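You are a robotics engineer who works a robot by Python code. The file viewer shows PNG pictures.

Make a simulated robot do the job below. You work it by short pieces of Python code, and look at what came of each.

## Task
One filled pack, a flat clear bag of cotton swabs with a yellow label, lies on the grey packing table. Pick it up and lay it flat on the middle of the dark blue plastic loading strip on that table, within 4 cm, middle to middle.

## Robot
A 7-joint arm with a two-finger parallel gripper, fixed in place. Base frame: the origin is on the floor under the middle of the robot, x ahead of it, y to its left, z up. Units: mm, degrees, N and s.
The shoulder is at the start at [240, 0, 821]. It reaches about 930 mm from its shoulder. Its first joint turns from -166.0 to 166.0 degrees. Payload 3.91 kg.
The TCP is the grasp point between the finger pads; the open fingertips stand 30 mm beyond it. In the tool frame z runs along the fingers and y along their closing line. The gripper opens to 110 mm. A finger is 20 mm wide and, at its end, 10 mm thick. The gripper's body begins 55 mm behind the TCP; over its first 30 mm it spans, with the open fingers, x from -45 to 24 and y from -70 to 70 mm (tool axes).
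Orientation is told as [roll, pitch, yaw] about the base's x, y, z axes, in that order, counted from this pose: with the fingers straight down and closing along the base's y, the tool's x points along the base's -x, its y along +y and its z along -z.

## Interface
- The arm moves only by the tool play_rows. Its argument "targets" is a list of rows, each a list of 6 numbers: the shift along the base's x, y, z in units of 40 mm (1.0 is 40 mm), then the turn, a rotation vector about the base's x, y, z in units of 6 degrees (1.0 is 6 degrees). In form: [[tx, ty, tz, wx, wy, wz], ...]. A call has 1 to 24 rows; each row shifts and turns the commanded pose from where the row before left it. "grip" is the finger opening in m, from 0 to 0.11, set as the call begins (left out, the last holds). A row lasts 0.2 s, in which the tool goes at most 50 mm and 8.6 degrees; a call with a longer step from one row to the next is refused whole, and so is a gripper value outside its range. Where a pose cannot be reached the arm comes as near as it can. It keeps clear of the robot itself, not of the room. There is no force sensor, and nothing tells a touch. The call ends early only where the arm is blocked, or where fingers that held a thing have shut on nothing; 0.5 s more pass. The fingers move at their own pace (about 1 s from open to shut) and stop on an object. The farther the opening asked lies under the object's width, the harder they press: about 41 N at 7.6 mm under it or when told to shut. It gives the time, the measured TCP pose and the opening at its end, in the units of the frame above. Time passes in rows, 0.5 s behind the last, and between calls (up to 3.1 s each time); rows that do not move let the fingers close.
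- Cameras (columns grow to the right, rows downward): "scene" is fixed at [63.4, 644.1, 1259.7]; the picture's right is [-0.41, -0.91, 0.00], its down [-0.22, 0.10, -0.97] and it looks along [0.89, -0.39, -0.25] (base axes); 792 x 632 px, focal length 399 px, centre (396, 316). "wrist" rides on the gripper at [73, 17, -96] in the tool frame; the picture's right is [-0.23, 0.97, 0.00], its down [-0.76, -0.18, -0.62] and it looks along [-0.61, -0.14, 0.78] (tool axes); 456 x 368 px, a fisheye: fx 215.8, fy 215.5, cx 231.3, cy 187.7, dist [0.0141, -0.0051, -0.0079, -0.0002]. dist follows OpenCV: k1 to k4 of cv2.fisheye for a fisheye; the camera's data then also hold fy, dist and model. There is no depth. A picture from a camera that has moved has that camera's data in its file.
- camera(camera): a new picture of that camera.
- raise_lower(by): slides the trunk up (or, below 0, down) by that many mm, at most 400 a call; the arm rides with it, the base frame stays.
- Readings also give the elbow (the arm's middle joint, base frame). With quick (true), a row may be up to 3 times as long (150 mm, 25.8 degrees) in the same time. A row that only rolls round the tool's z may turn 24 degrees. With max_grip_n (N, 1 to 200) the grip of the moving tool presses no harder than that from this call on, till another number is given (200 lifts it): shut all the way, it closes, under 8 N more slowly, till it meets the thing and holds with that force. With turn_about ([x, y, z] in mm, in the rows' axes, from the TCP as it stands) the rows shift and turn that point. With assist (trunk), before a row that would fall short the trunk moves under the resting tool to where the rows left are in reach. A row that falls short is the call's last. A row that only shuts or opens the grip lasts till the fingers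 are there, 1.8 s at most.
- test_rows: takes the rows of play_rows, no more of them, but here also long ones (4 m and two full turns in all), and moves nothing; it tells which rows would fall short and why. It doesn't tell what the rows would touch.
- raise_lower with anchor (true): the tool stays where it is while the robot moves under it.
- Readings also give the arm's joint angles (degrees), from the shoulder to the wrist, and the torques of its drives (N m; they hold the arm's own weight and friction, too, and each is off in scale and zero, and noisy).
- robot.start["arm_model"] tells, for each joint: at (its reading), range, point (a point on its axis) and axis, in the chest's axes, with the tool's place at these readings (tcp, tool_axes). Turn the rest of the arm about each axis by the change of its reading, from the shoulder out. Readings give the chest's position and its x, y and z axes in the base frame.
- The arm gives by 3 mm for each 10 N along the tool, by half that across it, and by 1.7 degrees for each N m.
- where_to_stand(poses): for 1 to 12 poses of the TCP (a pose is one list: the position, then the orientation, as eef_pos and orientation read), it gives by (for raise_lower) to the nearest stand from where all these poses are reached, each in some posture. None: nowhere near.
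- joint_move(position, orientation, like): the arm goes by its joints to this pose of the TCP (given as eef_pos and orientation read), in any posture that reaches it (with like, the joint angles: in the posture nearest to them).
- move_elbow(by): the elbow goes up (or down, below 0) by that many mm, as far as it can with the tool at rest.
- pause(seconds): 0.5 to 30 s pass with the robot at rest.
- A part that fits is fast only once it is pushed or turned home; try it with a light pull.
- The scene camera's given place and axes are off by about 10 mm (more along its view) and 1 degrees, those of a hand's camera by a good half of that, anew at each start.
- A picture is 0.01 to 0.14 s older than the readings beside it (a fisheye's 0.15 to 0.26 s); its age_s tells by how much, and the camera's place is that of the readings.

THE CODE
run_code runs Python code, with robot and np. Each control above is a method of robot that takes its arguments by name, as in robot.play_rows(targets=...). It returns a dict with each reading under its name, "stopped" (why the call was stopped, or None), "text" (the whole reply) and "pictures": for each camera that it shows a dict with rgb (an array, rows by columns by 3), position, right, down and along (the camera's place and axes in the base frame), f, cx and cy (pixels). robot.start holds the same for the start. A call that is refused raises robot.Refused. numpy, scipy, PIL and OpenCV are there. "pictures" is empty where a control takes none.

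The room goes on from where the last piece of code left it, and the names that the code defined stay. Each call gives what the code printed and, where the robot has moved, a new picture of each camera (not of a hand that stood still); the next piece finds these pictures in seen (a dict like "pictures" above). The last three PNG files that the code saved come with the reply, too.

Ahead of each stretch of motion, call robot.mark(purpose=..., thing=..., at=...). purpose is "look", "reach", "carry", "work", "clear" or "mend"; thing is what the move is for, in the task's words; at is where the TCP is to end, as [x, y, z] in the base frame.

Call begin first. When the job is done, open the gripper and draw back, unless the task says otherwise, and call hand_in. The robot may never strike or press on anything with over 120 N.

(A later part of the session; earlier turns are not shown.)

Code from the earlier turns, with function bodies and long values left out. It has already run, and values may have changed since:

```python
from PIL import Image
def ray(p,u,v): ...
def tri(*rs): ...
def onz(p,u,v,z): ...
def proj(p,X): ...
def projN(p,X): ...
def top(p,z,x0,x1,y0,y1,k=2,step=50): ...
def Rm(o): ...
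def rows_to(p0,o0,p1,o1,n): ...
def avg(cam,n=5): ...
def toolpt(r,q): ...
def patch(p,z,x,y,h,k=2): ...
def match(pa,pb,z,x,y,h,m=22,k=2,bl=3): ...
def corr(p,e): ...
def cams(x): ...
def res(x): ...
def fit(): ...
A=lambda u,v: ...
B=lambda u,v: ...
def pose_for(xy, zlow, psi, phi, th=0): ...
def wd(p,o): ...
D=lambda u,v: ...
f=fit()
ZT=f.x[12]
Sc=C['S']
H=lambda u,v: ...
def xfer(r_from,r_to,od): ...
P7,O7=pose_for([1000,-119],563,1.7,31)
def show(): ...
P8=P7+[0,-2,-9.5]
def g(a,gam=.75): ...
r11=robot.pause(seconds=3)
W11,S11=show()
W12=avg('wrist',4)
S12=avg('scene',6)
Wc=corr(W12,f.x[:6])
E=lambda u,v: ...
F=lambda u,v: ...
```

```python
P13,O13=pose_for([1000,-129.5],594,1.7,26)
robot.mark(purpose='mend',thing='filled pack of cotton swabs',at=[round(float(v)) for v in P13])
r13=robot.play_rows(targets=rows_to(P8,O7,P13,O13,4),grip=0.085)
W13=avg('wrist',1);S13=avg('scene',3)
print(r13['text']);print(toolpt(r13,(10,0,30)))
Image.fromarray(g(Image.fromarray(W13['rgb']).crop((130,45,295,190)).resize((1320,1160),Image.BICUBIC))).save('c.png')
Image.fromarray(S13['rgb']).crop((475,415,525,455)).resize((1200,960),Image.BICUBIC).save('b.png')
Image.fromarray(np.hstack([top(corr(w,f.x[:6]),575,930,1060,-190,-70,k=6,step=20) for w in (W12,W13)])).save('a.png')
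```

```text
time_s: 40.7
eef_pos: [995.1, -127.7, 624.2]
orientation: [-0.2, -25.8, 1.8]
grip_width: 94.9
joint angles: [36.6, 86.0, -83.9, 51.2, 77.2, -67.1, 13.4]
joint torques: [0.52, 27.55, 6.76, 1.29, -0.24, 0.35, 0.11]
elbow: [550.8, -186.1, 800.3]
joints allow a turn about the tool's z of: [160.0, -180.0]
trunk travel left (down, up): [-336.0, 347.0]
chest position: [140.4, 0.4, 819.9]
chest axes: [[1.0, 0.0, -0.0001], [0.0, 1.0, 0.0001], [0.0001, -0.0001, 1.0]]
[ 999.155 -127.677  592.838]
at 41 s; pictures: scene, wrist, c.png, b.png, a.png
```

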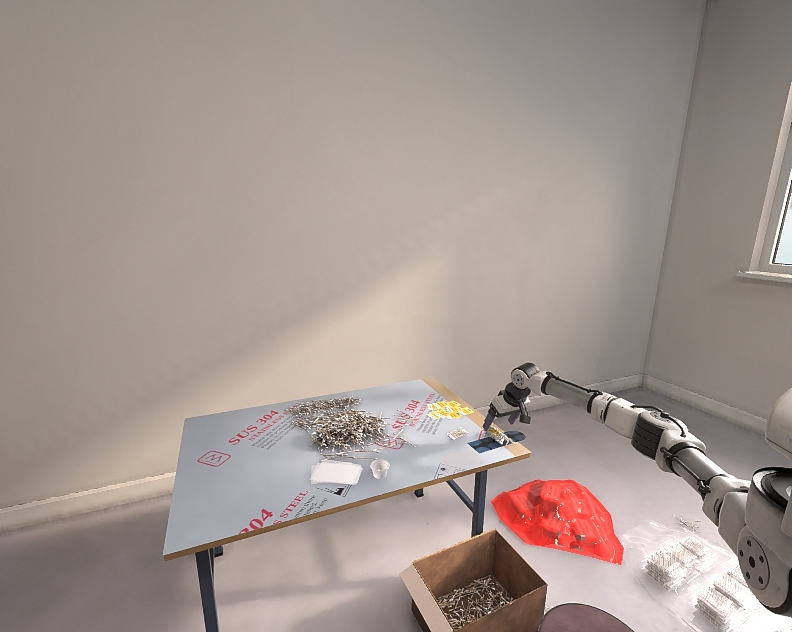

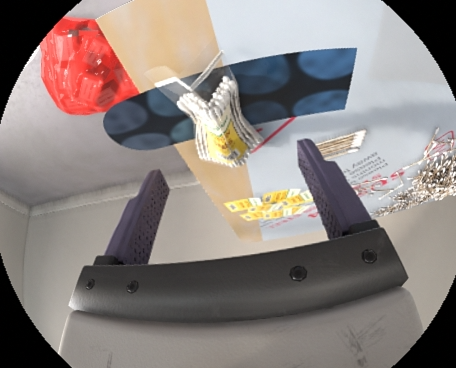

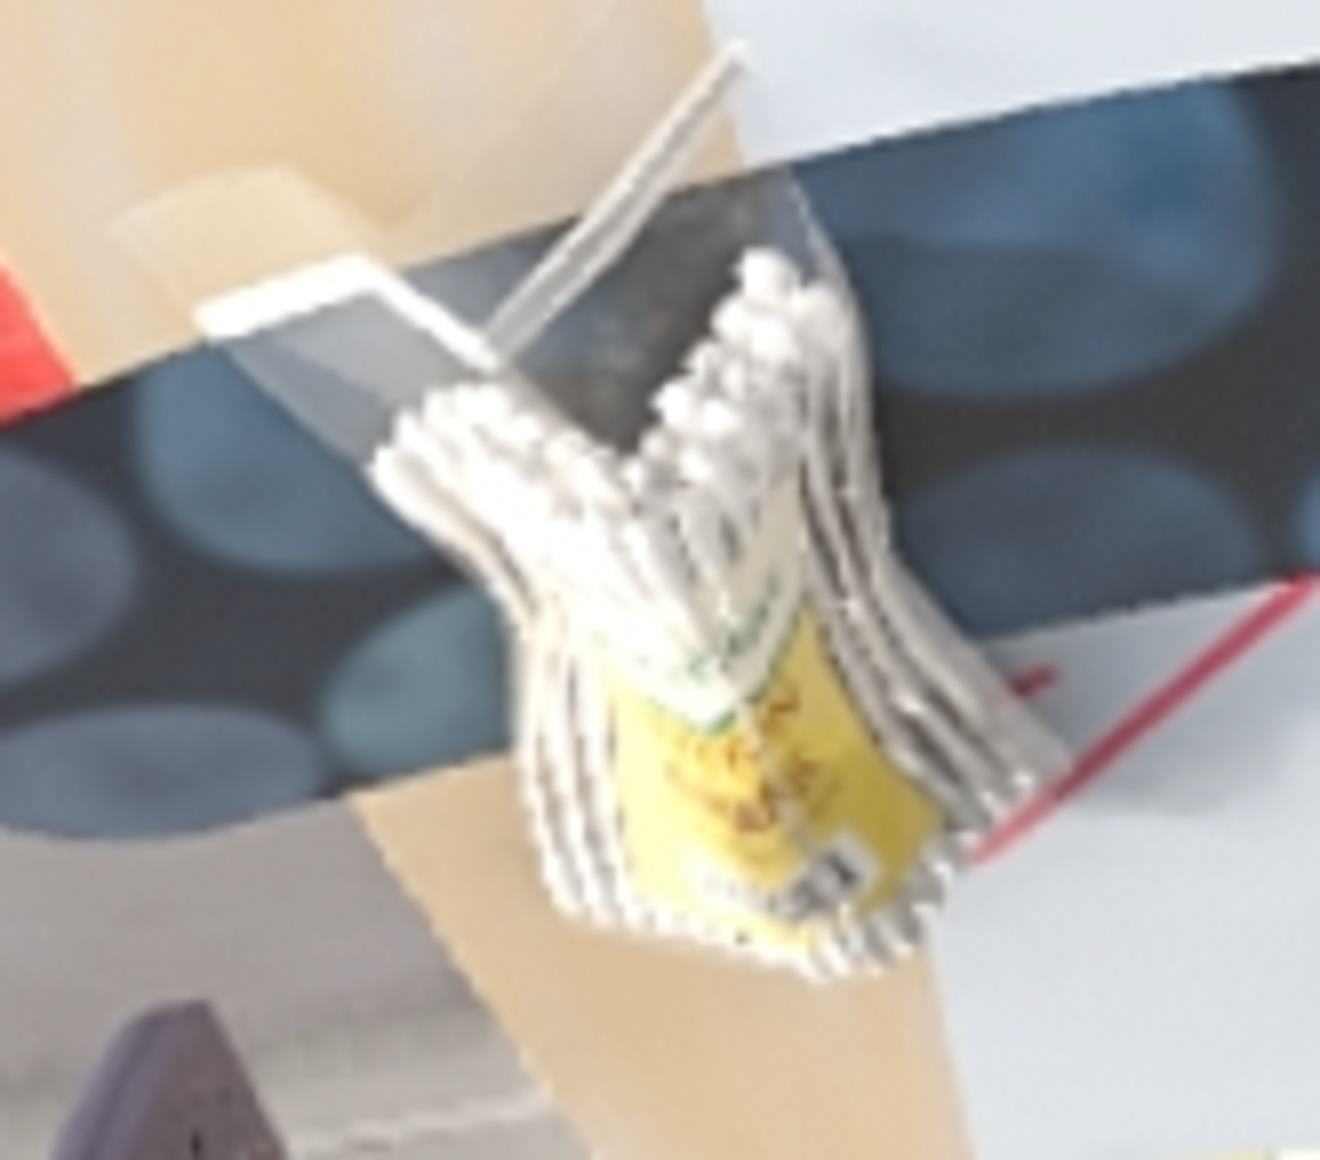

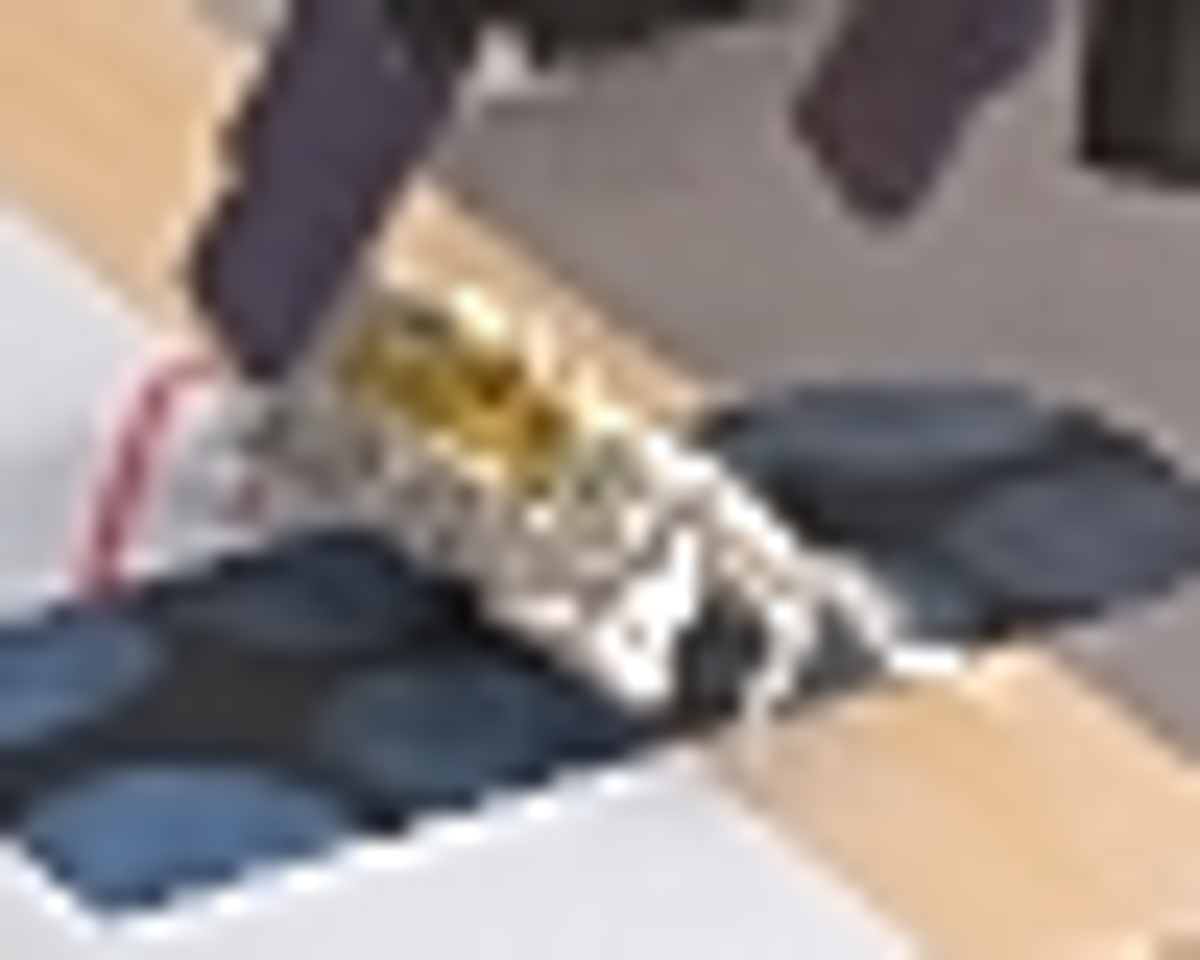

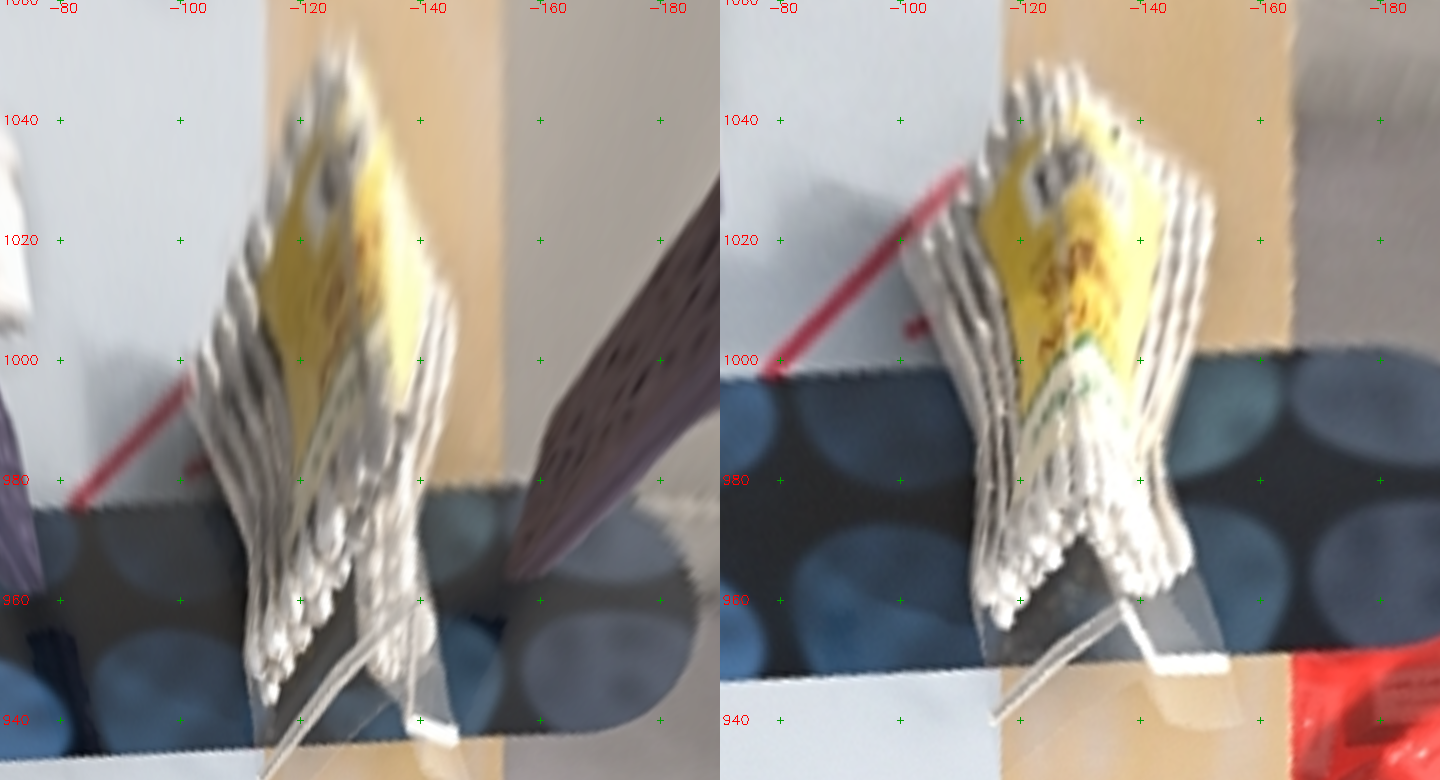

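```python
P14,_=pose_for([1008,-130],588,1.7,26); P15,_=pose_for([1008,-130],561.5,1.7,26)
robot.mark(purpose='mend',thing='filled pack of cotton swabs',at=[round(float(v)) for v in P15])
r14=robot.play_rows(targets=rows_to(P13,O13,P14,O13,5),grip=0.0,max_grip_n=200)
print(r14['grip_width'],toolpt(r14,(10,0,30)))
if r14['grip_width']<6:
    r15=robot.play_rows(targets=rows_to(P14,O13,P15,O13,10))
    print(r15['text']);print(toolpt(r15,(10,0,30)))
W15,S15=show()
```

```text
0.1 [1007.998 -131.295  587.431]
time_s: 44.7
eef_pos: [1004.1, -129.7, 592.2]
orientation: [-0.1, -25.7, 1.5]
grip_width: 0.1
joint angles: [34.3, 83.3, -83.7, 46.7, 75.7, -64.7, 11.6]
joint torques: [0.4, 27.06, 5.96, 0.53, -0.17, 0.36, 0.05]
elbow: [551.9, -171.6, 781.5]
joints allow a turn about the tool's z of: [160.0, -180.0]
trunk travel left (down, up): [-336.0, 347.0]
chest position: [140.4, 0.4, 819.9]
chest axes: [[1.0, 0.0, 0.0], [0.0, 1.0, 0.0], [0.0, 0.0, 1.0]]
[1008.099 -129.648  560.831]
at 45 s; pictures: scene, wrist, a.png, b.png
```

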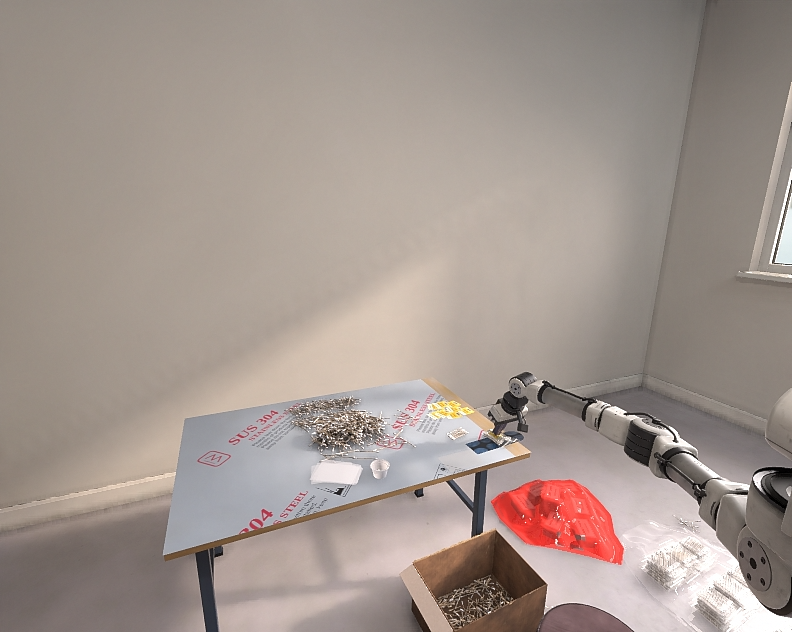

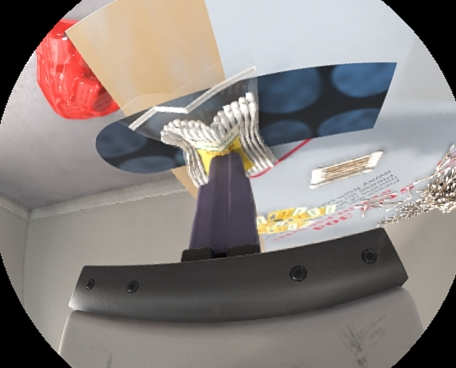

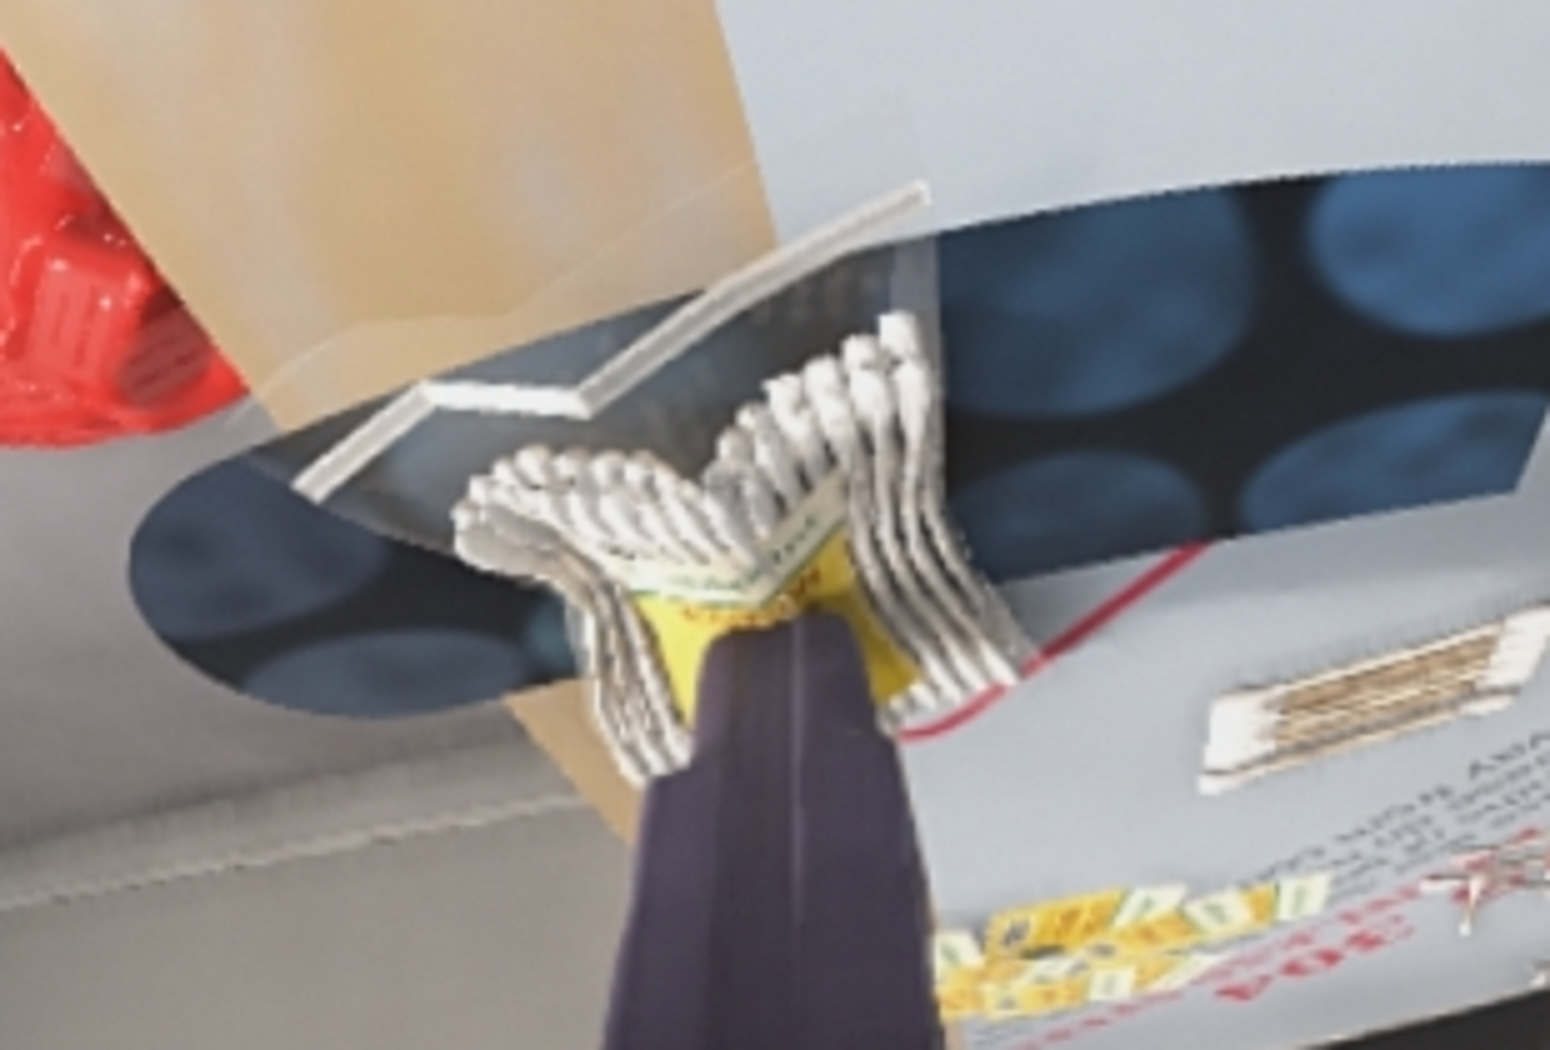

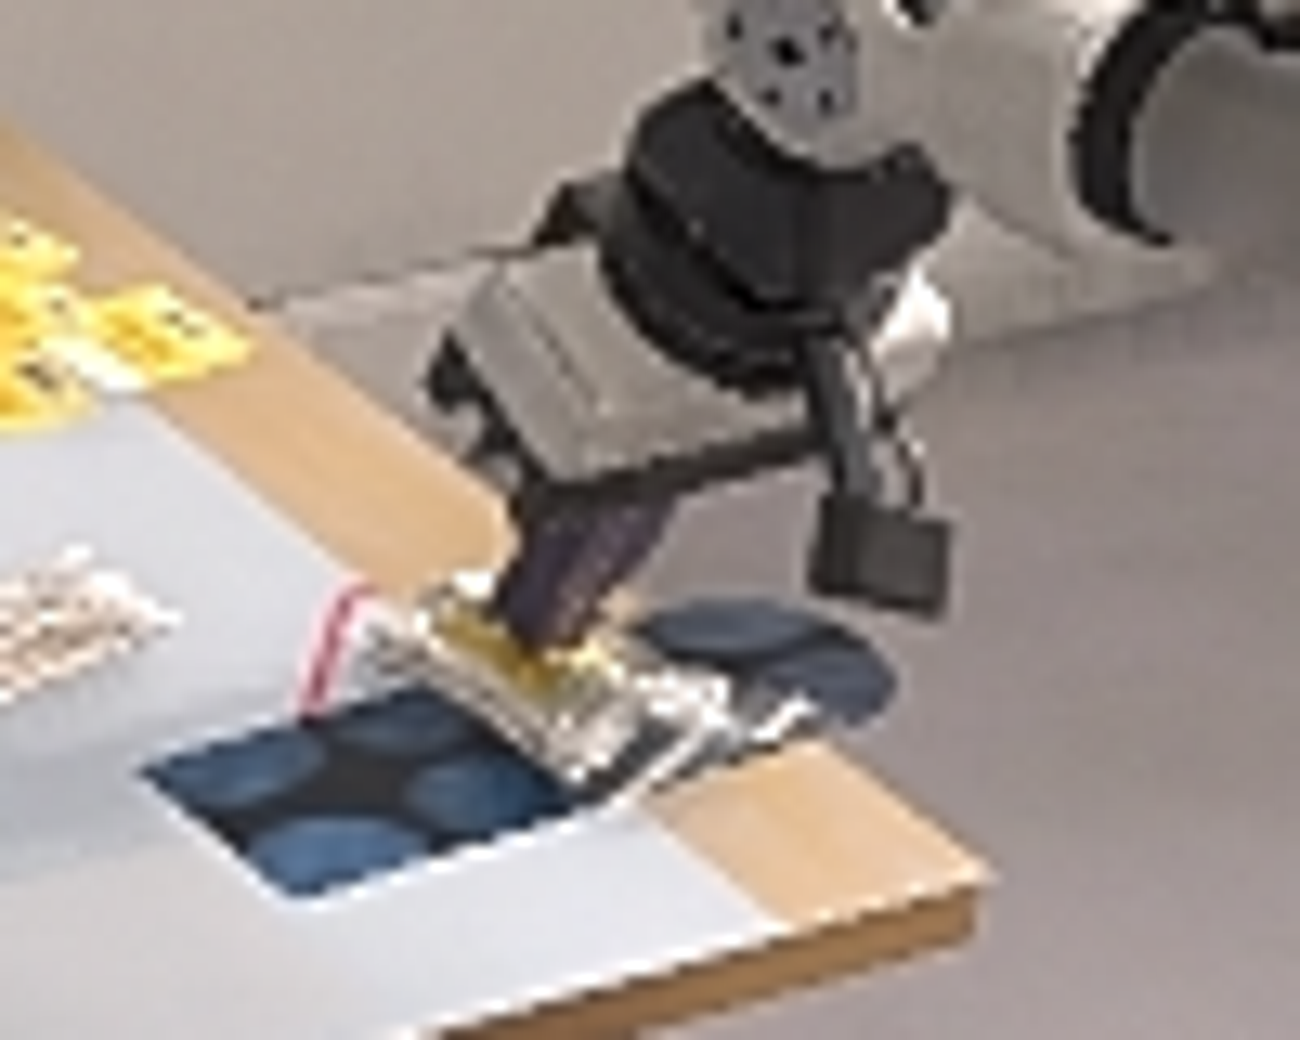

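```python
W16=avg('wrist',3);S16=avg('scene',3)
Image.fromarray(g(Image.fromarray(W16['rgb']).crop((110,45,295,200)).resize((1295,1085),Image.BICUBIC))).save('a.png')
Image.fromarray(S16['rgb']).crop((475,415,525,455)).resize((1200,960),Image.BICUBIC).save('b.png')
Image.fromarray(top(corr(W16,f.x[:6]),555,920,1080,-240,0,k=5,step=20)).save('c.png')
```

```text
at 45 s; pictures: a.png, b.png, c.png
```

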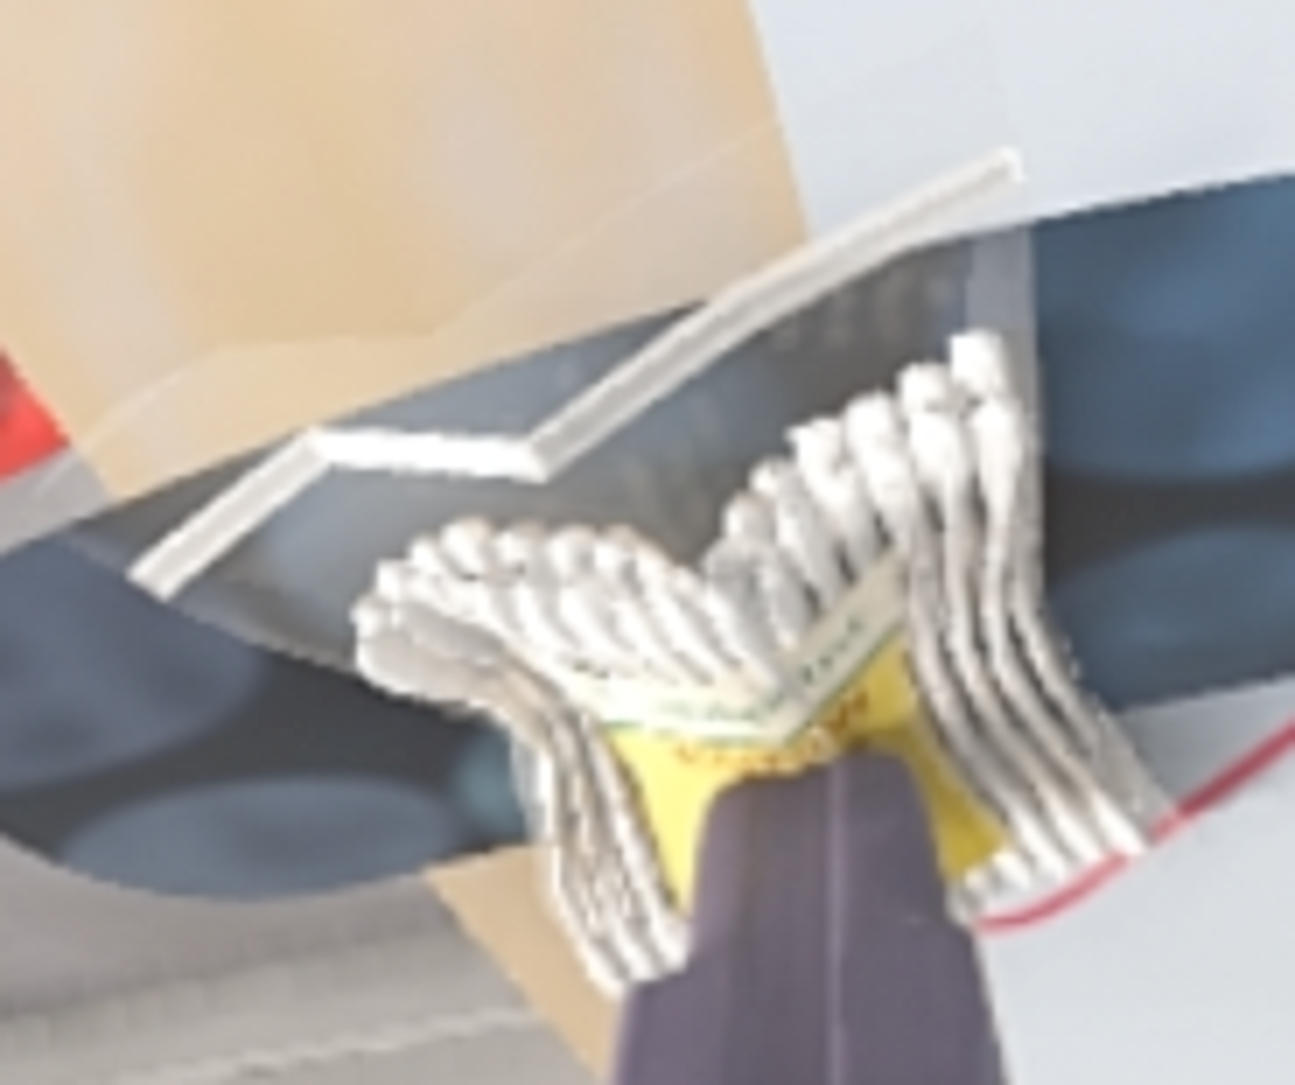

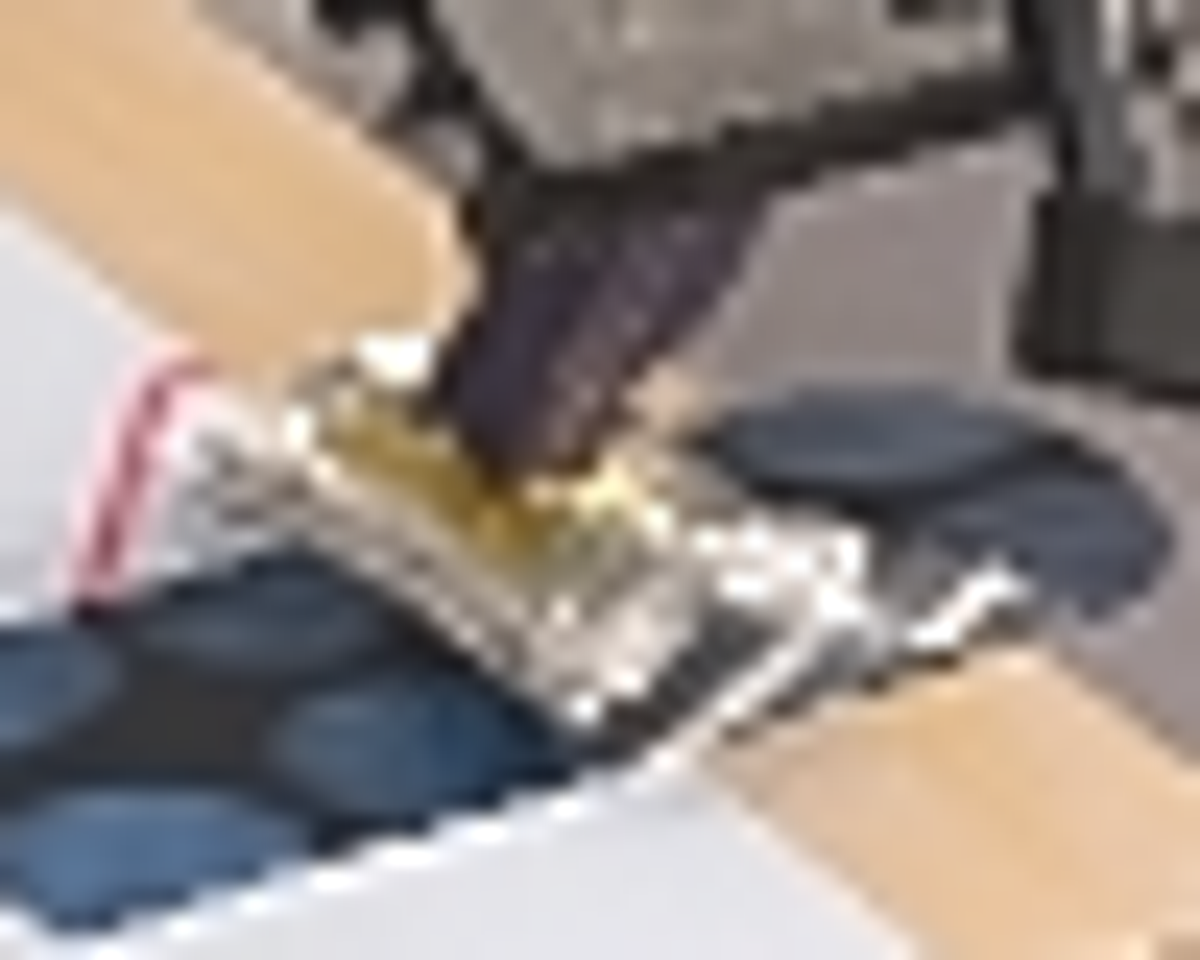

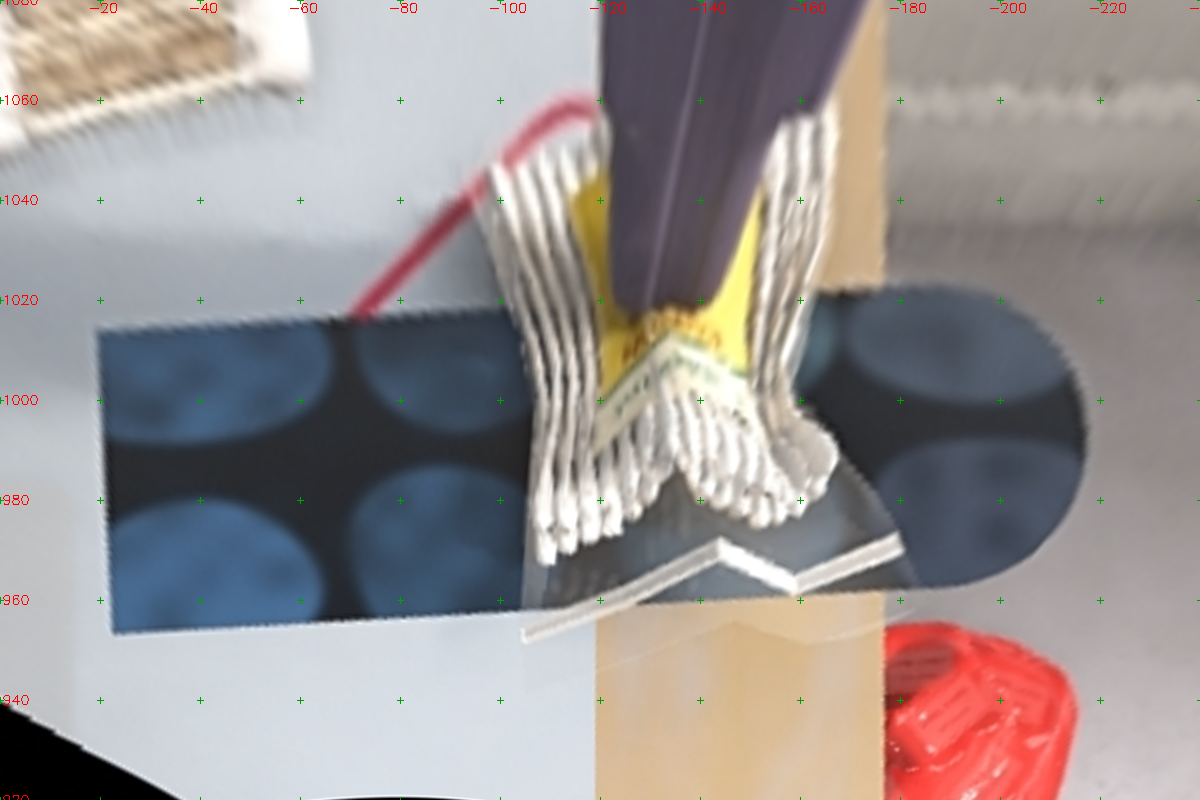

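```python
P17=P15+[0,0,-5.5]
robot.mark(purpose='mend',thing='filled pack of cotton swabs',at=[round(float(v)) for v in P17])
r17=robot.play_rows(targets=rows_to(P15,O13,P17,O13,4))
print(r17['text']);print(toolpt(r17,(10,0,30)))
def show2(z=555):
    sc=avg('scene',2);w=avg('wrist',1)
    Image.fromarray(g(Image.fromarray(w['rgb']).crop((110,35,315,200)).resize((1435,1155),Image.BICUBIC))).save('a.png')
    Image.fromarray(sc['rgb']).crop((465,410,535,460)).resize((1260,900),Image.BICUBIC).save('b.png')
    Image.fromarray(top(corr(w,f.x[:6]),z,920,1080,-240,0,k=5,step=20)).save('c.png')
    return w,sc
W17,S17=show2()
```

```text
time_s: 45.8
eef_pos: [1003.5, -130.1, 587.6]
orientation: [0.1, -25.9, 1.6]
grip_width: 0.1
joint angles: [34.3, 82.9, -83.7, 46.5, 75.5, -64.3, 11.5]
joint torques: [0.41, 26.61, 5.73, 0.83, -0.17, 0.4, 0.01]
elbow: [553.3, -171.5, 776.7]
joints allow a turn about the tool's z of: [160.0, -180.0]
trunk travel left (down, up): [-336.0, 347.0]
chest position: [140.4, 0.4, 820.0]
chest axes: [[1.0, 0.0, 0.0001], [0.0, 1.0, 0.0], [-0.0001, 0.0, 1.0]]
[1007.605 -129.933  556.245]
at 46 s; pictures: scene, wrist, a.png, b.png, c.png
```

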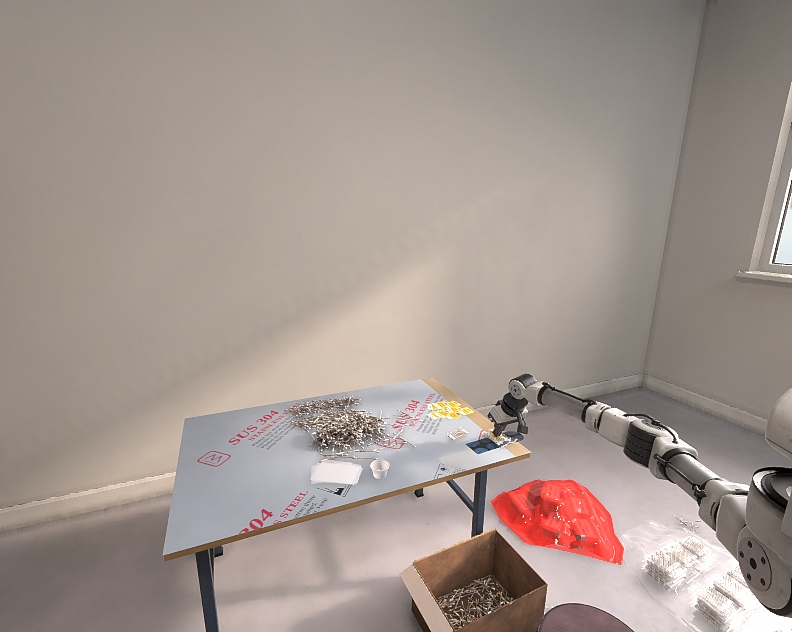

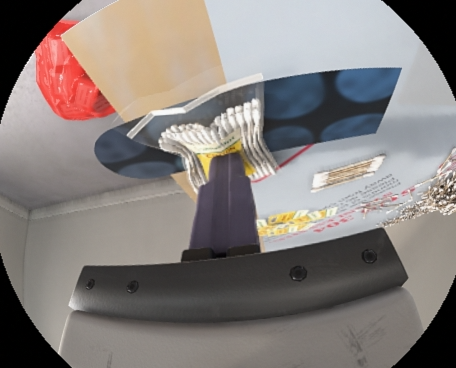

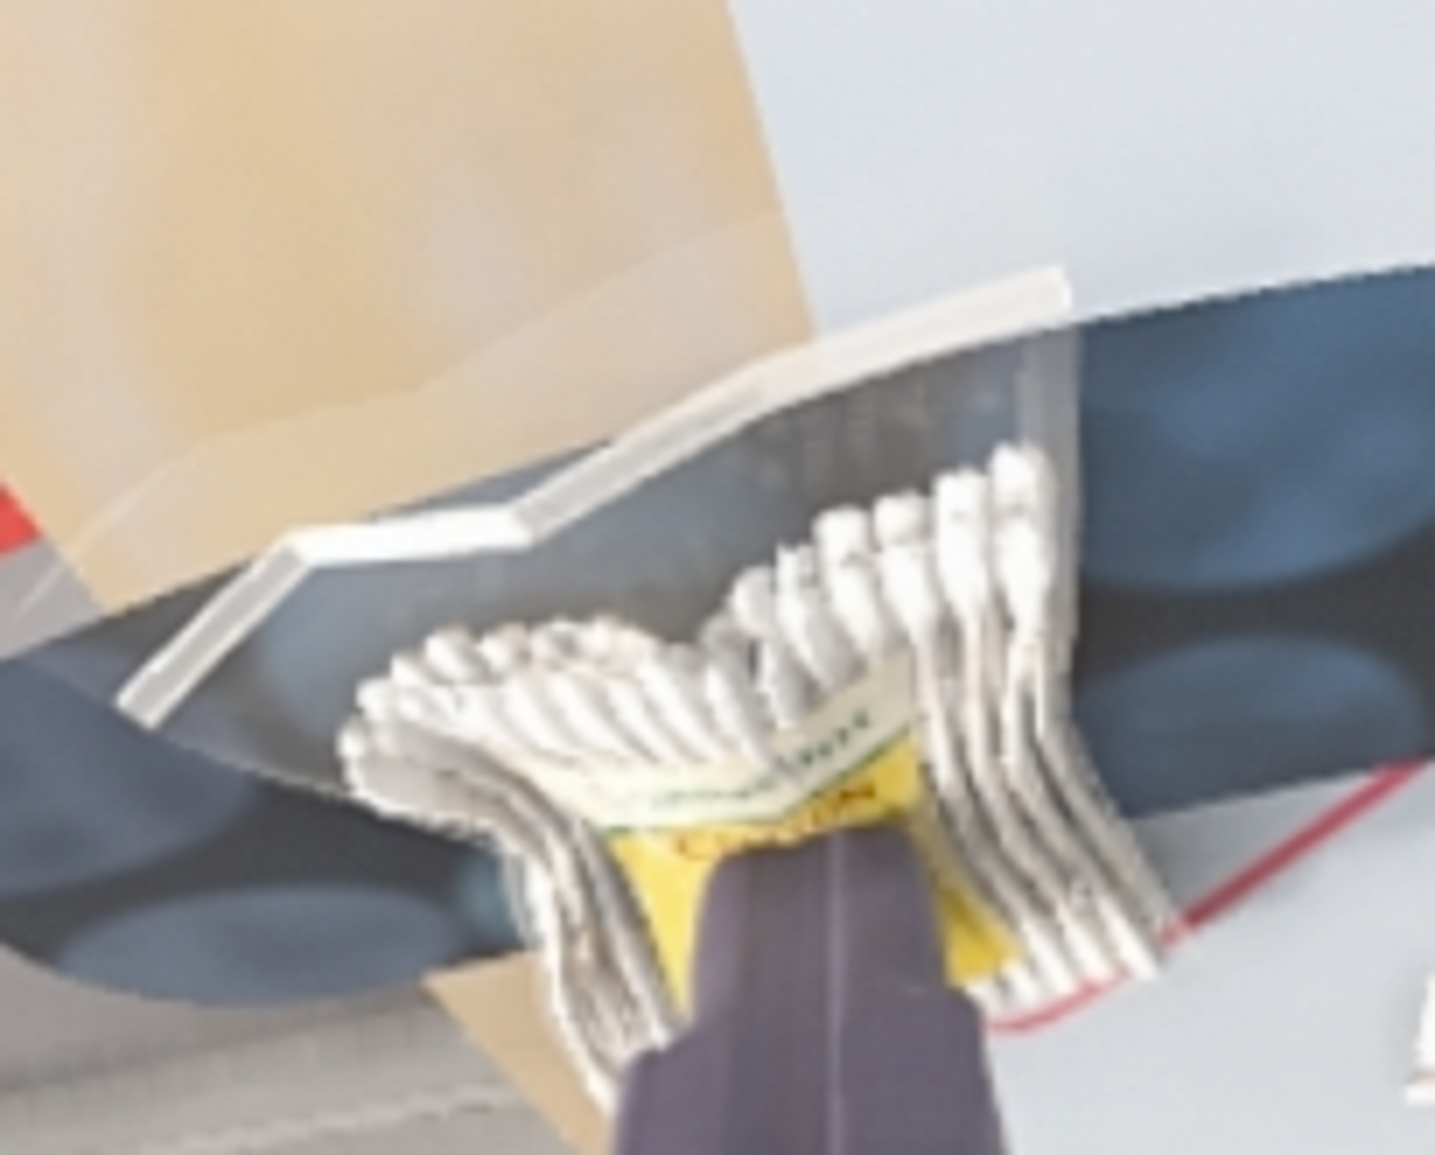

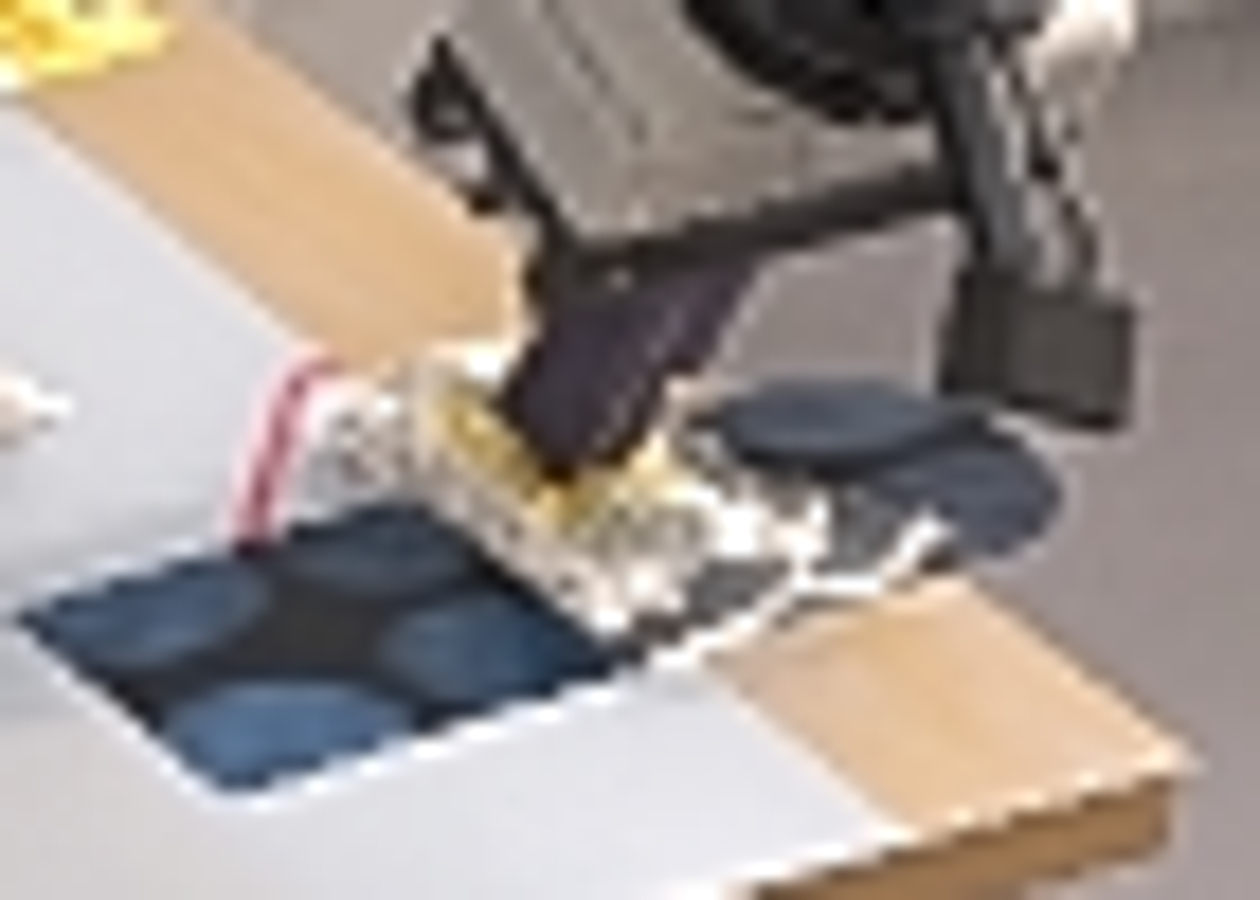

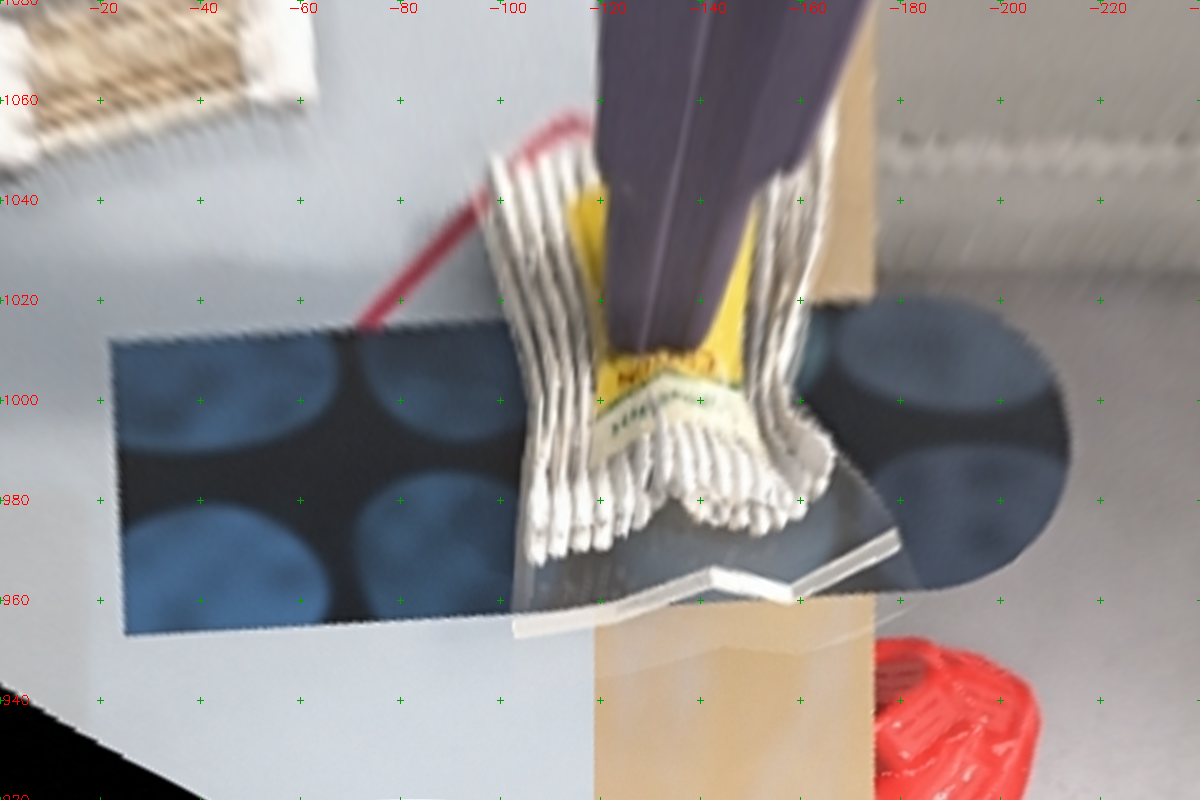

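```python
robot.mark(purpose='mend',thing='filled pack of cotton swabs',at=[round(float(v)) for v in P17])
r18=robot.play_rows(targets=[[0,0,0,0,0,0]],grip=0.028)
print(r18['text']);print(toolpt(r18,(10,0,30)))
W18,S18=show2()
```

```text
time_s: 46.5
eef_pos: [1003.9, -130.9, 586.4]
orientation: [0.1, -25.9, 1.6]
grip_width: 27.9
joint angles: [34.3, 82.8, -83.7, 46.5, 75.4, -64.3, 11.5]
joint torques: [1.07, 27.75, 6.16, 1.05, -0.15, 0.27, 0.06]
elbow: [553.3, -171.5, 776.7]
joints allow a turn about the tool's z of: [160.0, -180.0]
trunk travel left (down, up): [-336.0, 347.0]
chest position: [140.4, 0.4, 819.9]
chest axes: [[1.0, 0.0, 0.0], [0.0, 1.0, 0.0], [0.0, 0.0, 1.0]]
[1008.005 -130.733  555.045]
at 47 s; pictures: scene, wrist, a.png, b.png, c.png
```

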